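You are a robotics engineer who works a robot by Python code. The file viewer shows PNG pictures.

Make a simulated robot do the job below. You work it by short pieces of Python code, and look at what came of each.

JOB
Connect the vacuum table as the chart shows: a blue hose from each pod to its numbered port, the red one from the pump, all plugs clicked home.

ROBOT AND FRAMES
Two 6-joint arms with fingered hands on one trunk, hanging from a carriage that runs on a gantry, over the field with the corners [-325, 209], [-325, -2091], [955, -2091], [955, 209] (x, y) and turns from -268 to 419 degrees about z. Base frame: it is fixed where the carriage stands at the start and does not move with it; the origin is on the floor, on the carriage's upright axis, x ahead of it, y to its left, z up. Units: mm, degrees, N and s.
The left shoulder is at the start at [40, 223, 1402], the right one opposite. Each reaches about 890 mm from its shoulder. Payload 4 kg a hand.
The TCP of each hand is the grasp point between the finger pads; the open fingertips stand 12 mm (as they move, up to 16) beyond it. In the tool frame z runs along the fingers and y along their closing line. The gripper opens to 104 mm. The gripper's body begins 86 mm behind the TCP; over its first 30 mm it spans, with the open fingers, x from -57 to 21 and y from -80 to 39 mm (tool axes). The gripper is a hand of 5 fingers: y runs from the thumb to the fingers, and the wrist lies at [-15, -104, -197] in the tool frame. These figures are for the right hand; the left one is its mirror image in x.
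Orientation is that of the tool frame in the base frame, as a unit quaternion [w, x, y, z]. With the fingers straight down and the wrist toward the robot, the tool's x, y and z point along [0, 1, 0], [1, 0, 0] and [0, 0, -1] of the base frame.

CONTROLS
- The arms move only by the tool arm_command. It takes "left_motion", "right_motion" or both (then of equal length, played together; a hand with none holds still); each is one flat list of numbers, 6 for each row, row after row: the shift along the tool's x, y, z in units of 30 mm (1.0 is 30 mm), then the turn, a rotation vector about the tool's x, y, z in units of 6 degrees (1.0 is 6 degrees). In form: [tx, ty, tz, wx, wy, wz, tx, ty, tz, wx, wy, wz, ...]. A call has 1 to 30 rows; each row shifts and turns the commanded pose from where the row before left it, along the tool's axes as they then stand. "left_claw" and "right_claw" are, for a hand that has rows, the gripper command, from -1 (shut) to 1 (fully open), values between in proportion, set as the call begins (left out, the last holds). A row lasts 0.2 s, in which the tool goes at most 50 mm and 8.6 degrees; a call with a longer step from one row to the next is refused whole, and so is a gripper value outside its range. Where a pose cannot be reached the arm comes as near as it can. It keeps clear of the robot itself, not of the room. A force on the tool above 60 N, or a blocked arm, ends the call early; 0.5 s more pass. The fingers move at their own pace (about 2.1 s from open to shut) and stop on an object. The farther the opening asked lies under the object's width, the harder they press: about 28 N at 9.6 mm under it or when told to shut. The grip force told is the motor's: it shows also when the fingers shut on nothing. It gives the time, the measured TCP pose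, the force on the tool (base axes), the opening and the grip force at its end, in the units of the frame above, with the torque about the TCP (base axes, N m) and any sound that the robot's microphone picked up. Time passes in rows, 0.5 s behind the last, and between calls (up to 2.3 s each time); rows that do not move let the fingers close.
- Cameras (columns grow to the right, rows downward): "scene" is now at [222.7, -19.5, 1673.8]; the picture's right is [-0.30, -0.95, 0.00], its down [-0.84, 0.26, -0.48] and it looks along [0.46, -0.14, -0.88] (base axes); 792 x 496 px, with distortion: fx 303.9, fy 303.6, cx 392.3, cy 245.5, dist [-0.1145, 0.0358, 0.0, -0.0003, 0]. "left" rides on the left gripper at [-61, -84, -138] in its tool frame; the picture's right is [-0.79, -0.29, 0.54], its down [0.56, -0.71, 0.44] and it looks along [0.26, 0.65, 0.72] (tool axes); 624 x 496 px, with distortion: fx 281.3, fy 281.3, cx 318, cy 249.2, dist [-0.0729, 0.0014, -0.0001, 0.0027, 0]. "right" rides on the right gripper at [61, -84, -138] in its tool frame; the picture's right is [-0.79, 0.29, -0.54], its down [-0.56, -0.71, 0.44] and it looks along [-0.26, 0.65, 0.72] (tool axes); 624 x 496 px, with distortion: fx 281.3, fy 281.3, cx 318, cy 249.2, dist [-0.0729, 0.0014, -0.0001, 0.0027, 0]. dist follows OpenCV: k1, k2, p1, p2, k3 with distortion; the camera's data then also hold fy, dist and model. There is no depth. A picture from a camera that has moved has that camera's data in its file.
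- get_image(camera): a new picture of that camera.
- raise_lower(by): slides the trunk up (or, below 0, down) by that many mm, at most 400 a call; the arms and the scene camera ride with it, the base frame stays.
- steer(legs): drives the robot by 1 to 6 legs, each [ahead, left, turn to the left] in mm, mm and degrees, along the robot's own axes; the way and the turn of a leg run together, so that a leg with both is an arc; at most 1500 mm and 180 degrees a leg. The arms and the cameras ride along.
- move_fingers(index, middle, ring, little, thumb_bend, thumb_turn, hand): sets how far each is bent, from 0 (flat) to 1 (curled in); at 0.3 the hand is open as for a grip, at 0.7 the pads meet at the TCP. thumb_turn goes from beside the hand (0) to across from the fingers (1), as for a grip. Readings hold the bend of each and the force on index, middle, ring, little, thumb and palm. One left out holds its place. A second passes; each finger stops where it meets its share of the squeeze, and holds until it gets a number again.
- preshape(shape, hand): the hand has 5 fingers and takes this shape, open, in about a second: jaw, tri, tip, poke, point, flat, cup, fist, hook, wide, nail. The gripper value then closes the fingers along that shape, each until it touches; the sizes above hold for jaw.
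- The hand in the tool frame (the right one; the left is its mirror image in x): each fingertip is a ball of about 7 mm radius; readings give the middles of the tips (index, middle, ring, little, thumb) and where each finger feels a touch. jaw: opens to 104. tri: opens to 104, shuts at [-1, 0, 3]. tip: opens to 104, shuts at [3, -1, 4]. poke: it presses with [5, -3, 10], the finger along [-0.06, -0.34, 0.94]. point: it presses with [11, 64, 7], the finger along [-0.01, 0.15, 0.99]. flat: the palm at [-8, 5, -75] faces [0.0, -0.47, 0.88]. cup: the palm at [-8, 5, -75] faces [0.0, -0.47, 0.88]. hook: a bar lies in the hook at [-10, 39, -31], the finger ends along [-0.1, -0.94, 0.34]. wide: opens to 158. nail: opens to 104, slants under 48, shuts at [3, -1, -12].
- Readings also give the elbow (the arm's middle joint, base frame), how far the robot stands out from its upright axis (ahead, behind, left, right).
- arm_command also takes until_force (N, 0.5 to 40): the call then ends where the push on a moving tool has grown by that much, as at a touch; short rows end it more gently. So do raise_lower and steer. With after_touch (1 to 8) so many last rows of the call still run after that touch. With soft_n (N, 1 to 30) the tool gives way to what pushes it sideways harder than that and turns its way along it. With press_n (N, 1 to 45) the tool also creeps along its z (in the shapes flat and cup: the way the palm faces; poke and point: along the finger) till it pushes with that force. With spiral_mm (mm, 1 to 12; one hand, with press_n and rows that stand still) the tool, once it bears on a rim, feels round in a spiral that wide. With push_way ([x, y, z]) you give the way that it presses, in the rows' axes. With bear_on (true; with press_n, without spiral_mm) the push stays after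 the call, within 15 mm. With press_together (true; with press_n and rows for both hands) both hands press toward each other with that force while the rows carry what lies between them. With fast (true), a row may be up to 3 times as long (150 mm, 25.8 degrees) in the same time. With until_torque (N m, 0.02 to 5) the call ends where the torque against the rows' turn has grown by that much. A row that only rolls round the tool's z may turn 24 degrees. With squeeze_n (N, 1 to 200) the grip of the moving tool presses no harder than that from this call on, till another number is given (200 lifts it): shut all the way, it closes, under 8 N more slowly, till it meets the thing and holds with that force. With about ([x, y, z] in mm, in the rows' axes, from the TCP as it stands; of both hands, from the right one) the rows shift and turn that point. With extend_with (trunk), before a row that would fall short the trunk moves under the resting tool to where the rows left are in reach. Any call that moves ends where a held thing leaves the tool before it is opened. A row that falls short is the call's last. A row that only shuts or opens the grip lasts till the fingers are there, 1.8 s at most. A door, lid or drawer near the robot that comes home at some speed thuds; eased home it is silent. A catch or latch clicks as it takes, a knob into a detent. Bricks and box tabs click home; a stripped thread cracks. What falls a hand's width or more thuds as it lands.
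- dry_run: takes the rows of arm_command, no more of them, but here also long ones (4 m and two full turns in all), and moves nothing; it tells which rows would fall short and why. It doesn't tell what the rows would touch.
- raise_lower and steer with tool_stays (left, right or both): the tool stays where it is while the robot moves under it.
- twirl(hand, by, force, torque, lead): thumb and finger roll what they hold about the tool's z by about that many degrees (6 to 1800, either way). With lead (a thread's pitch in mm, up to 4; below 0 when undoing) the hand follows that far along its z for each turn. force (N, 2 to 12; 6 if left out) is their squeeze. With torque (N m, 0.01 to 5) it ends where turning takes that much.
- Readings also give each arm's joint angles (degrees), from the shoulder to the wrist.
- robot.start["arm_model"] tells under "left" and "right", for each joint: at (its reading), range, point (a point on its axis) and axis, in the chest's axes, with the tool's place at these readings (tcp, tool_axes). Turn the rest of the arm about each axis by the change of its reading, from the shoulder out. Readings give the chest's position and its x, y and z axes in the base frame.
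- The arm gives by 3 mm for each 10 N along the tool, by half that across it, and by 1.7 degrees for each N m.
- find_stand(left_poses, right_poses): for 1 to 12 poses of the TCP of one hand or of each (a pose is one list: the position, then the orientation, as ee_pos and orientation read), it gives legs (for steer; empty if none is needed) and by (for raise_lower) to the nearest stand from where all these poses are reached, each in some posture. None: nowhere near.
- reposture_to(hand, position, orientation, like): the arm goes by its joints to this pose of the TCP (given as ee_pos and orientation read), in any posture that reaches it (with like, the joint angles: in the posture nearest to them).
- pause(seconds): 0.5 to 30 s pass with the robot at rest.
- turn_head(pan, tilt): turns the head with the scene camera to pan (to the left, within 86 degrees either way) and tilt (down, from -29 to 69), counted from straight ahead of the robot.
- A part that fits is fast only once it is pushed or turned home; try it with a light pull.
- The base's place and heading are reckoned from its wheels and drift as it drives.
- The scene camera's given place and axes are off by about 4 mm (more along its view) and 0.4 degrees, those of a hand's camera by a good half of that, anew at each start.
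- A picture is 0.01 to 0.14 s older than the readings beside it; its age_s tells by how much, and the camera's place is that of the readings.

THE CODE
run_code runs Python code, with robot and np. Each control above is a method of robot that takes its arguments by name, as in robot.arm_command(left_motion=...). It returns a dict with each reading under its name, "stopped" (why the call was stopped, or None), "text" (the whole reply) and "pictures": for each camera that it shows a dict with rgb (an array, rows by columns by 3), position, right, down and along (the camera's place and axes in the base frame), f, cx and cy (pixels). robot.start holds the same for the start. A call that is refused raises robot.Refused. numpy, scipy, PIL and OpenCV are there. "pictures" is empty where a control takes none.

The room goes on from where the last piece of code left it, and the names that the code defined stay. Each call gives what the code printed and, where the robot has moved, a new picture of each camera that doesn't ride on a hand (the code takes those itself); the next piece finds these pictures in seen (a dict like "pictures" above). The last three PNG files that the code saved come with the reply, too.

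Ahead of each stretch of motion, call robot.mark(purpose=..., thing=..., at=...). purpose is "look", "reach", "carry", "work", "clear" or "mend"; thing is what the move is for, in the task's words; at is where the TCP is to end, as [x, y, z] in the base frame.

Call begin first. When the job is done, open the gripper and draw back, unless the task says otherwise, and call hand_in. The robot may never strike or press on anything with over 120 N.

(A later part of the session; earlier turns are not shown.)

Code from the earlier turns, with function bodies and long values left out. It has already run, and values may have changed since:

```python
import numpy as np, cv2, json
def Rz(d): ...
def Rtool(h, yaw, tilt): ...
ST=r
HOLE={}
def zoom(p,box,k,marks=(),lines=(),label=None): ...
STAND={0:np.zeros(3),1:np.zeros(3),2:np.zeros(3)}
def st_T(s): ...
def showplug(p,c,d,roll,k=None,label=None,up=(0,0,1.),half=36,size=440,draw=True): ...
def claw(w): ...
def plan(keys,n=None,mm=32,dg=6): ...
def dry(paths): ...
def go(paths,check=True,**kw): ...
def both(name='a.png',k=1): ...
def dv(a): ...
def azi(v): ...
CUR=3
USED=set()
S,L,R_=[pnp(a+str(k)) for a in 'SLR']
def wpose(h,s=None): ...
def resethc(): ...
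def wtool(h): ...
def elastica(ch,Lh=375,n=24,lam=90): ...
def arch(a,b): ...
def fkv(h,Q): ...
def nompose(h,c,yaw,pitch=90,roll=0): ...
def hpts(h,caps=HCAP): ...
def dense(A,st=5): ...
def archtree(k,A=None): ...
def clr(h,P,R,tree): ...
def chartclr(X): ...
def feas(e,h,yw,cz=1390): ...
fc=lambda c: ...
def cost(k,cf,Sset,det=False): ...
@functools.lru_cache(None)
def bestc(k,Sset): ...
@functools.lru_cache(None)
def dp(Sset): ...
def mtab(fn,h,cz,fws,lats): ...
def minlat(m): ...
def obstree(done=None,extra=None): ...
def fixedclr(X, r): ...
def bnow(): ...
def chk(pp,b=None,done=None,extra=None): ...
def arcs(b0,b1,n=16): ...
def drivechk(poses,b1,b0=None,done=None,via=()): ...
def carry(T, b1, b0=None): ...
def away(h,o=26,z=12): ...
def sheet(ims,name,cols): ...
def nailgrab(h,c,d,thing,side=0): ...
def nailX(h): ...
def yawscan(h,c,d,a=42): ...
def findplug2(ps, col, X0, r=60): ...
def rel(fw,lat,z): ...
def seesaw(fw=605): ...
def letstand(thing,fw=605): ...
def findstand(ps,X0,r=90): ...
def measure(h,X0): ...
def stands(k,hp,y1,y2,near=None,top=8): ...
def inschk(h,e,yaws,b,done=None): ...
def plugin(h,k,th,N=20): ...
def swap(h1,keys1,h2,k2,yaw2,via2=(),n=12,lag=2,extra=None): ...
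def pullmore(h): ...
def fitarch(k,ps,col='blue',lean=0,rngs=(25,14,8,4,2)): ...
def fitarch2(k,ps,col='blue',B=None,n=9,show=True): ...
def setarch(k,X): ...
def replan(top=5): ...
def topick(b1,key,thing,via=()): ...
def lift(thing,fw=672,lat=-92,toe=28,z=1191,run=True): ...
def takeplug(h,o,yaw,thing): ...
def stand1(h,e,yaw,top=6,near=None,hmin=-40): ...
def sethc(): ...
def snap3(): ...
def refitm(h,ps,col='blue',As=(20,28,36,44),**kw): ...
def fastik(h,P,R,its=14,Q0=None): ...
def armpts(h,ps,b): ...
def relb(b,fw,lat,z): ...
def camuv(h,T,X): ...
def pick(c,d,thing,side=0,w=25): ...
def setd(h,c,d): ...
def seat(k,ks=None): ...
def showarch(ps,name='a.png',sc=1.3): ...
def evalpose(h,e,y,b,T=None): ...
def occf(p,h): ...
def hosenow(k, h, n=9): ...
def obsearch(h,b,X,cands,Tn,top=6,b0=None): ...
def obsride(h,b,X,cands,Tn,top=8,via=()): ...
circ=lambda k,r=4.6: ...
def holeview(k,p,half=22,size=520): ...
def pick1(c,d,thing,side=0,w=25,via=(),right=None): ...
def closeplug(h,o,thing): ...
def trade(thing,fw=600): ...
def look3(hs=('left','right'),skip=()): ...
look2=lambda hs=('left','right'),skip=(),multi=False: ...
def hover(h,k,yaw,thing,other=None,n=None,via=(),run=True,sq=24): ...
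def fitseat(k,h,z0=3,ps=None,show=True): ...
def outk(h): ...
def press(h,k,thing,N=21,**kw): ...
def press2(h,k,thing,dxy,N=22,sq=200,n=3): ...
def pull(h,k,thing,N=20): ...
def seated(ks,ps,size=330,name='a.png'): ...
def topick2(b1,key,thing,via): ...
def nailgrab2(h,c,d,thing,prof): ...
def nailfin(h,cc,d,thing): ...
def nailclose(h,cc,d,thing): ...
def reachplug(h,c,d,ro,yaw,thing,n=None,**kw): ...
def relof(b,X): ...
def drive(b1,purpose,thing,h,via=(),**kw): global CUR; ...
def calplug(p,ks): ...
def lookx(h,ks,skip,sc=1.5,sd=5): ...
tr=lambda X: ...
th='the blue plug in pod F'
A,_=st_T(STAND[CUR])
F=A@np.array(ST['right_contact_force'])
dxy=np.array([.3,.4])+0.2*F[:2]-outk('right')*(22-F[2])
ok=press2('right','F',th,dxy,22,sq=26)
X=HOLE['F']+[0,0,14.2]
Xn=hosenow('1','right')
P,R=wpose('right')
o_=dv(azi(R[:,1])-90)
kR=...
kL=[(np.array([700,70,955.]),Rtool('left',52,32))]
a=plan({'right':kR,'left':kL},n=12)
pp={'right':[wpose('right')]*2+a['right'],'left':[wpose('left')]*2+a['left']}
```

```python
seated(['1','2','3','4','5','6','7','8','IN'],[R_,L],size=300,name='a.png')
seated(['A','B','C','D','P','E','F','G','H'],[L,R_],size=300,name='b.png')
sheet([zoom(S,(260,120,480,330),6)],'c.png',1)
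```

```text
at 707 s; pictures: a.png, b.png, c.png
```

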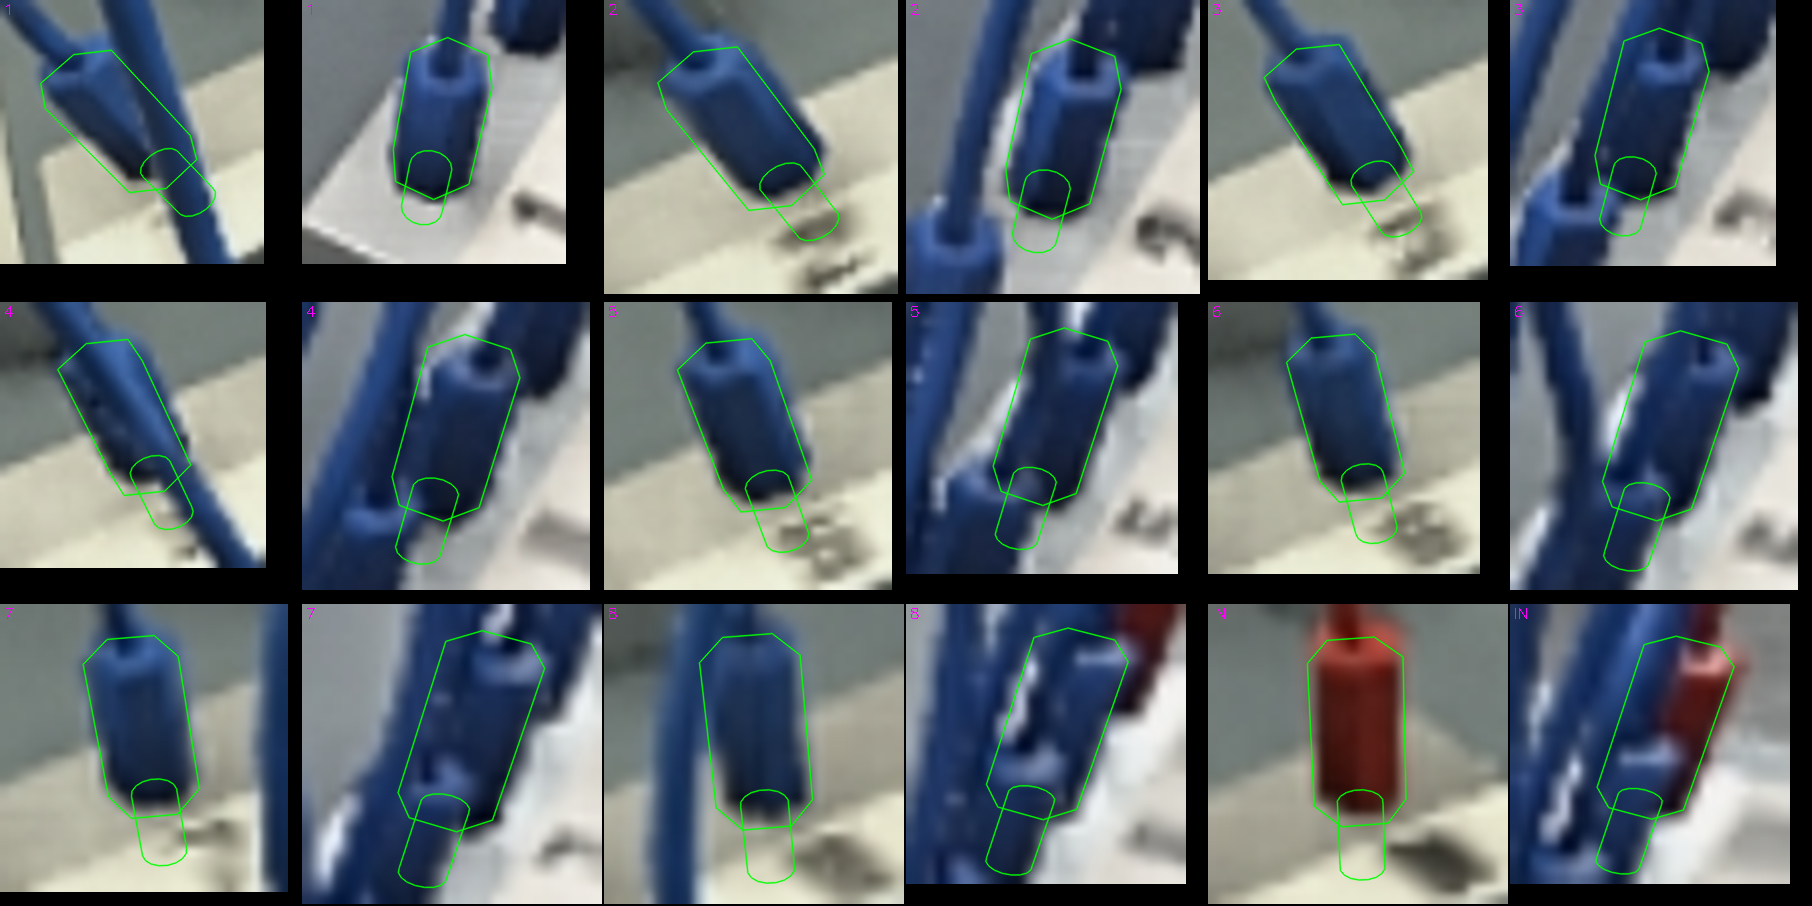

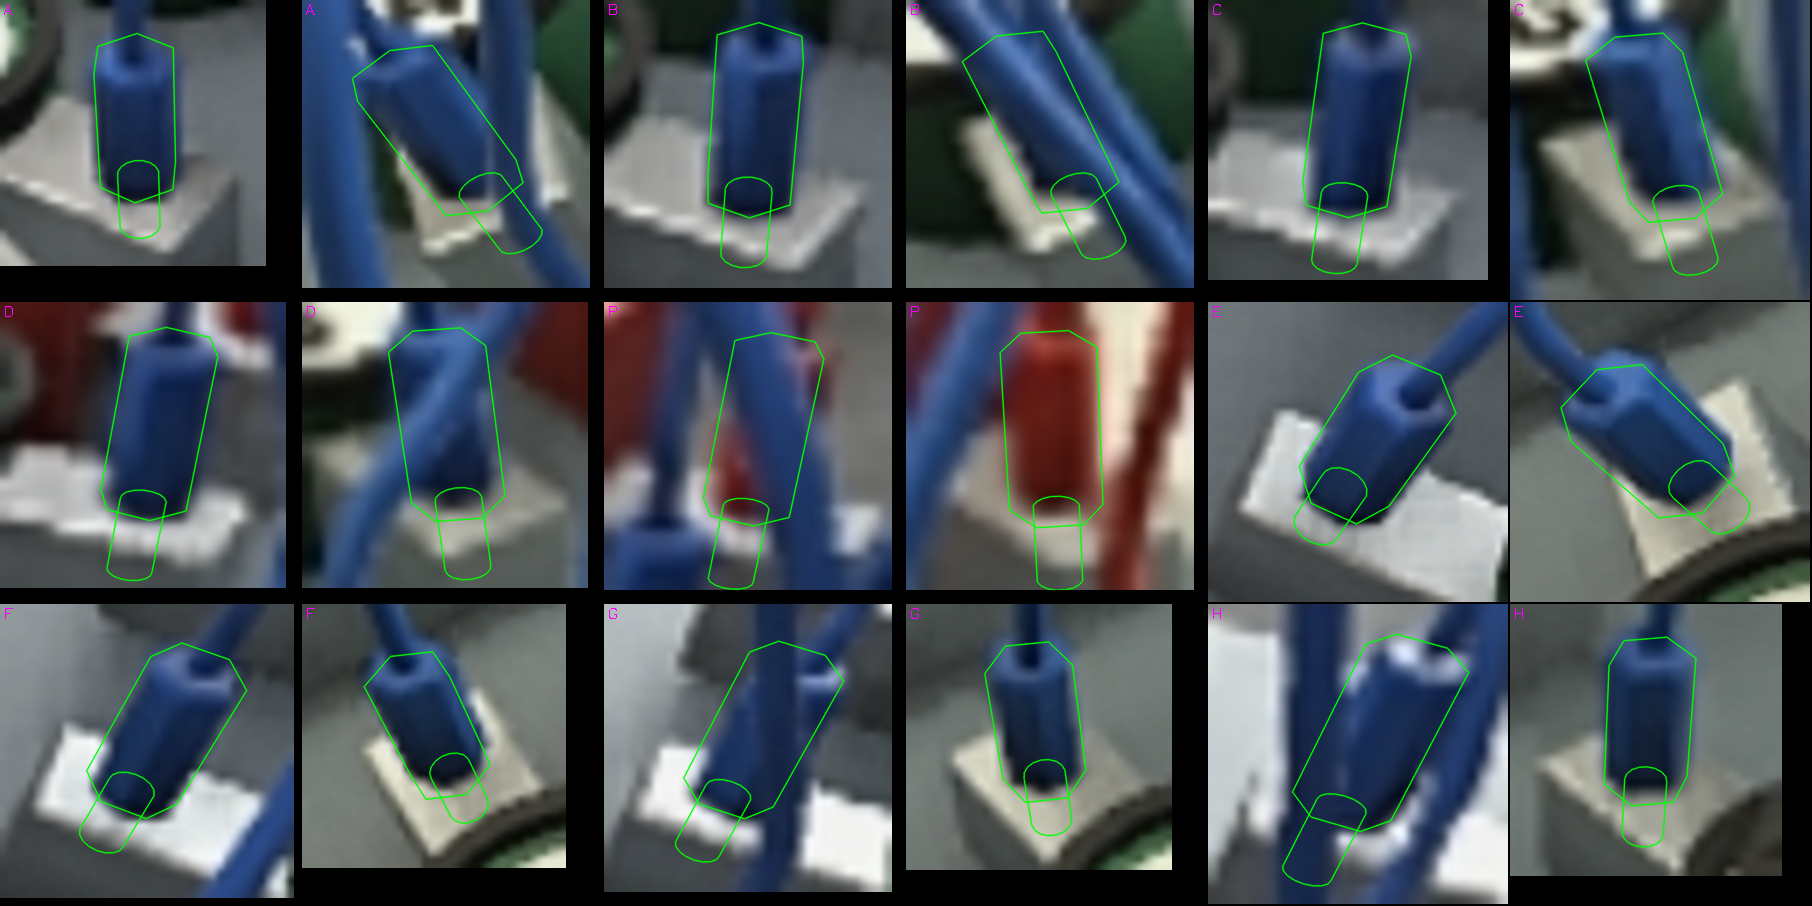

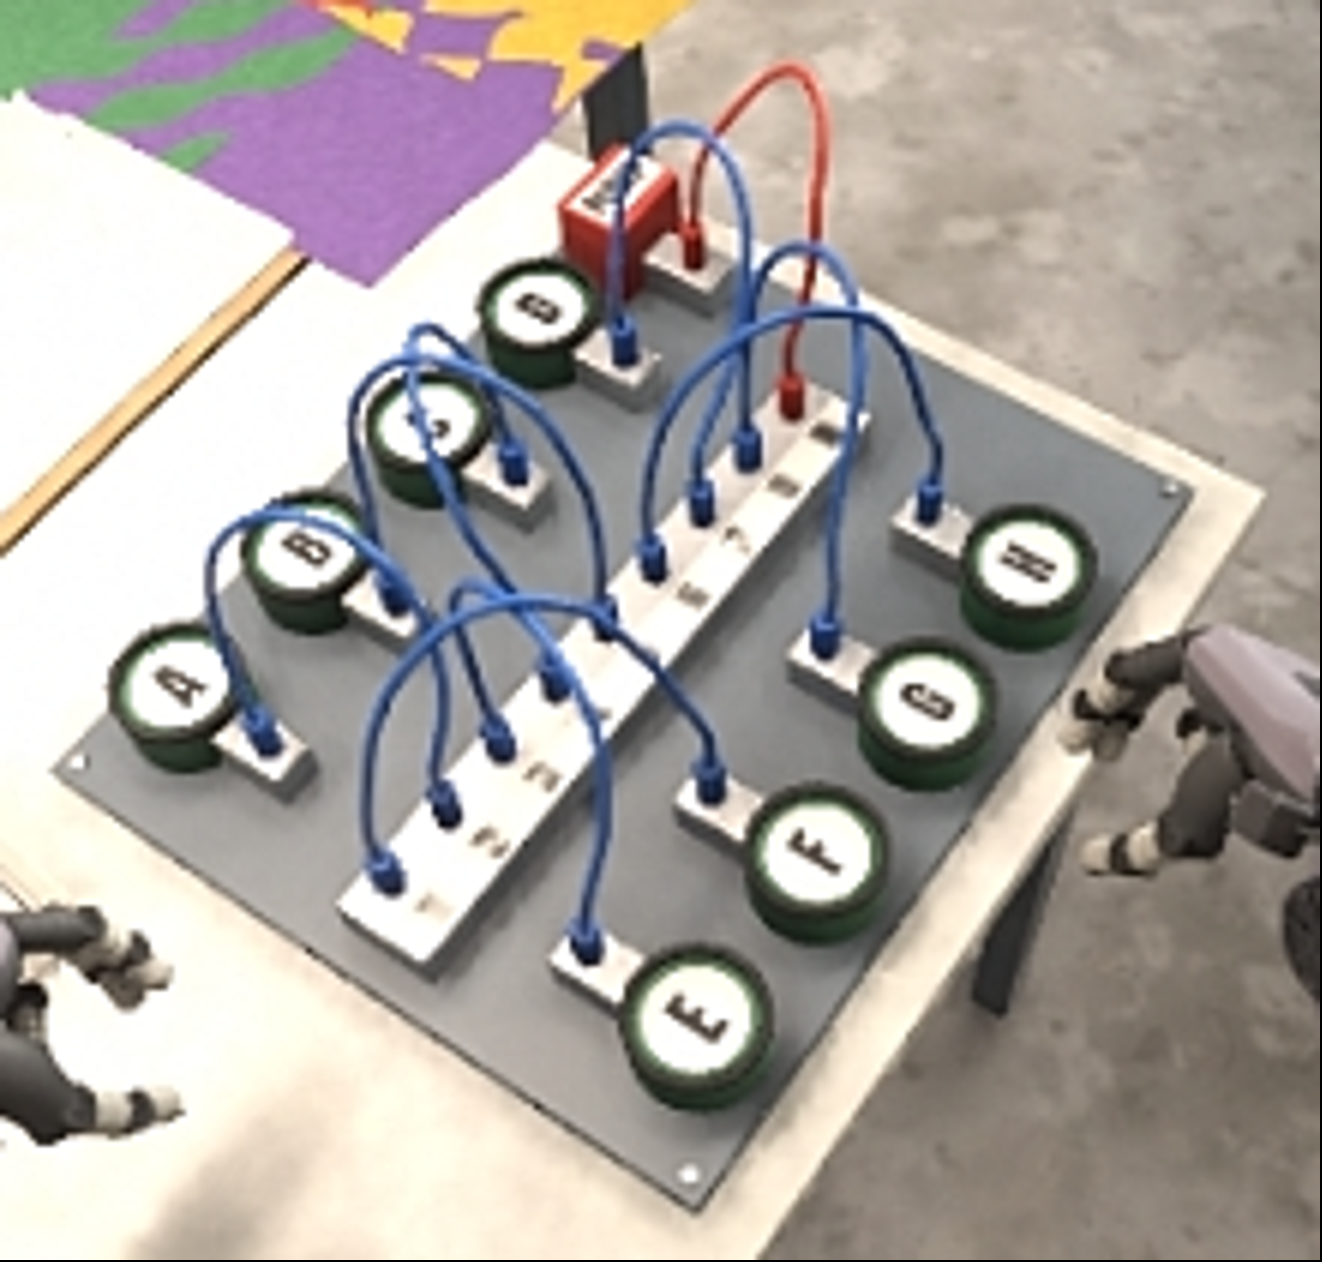

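Request:
hand_in()

```text
Handed in.
```

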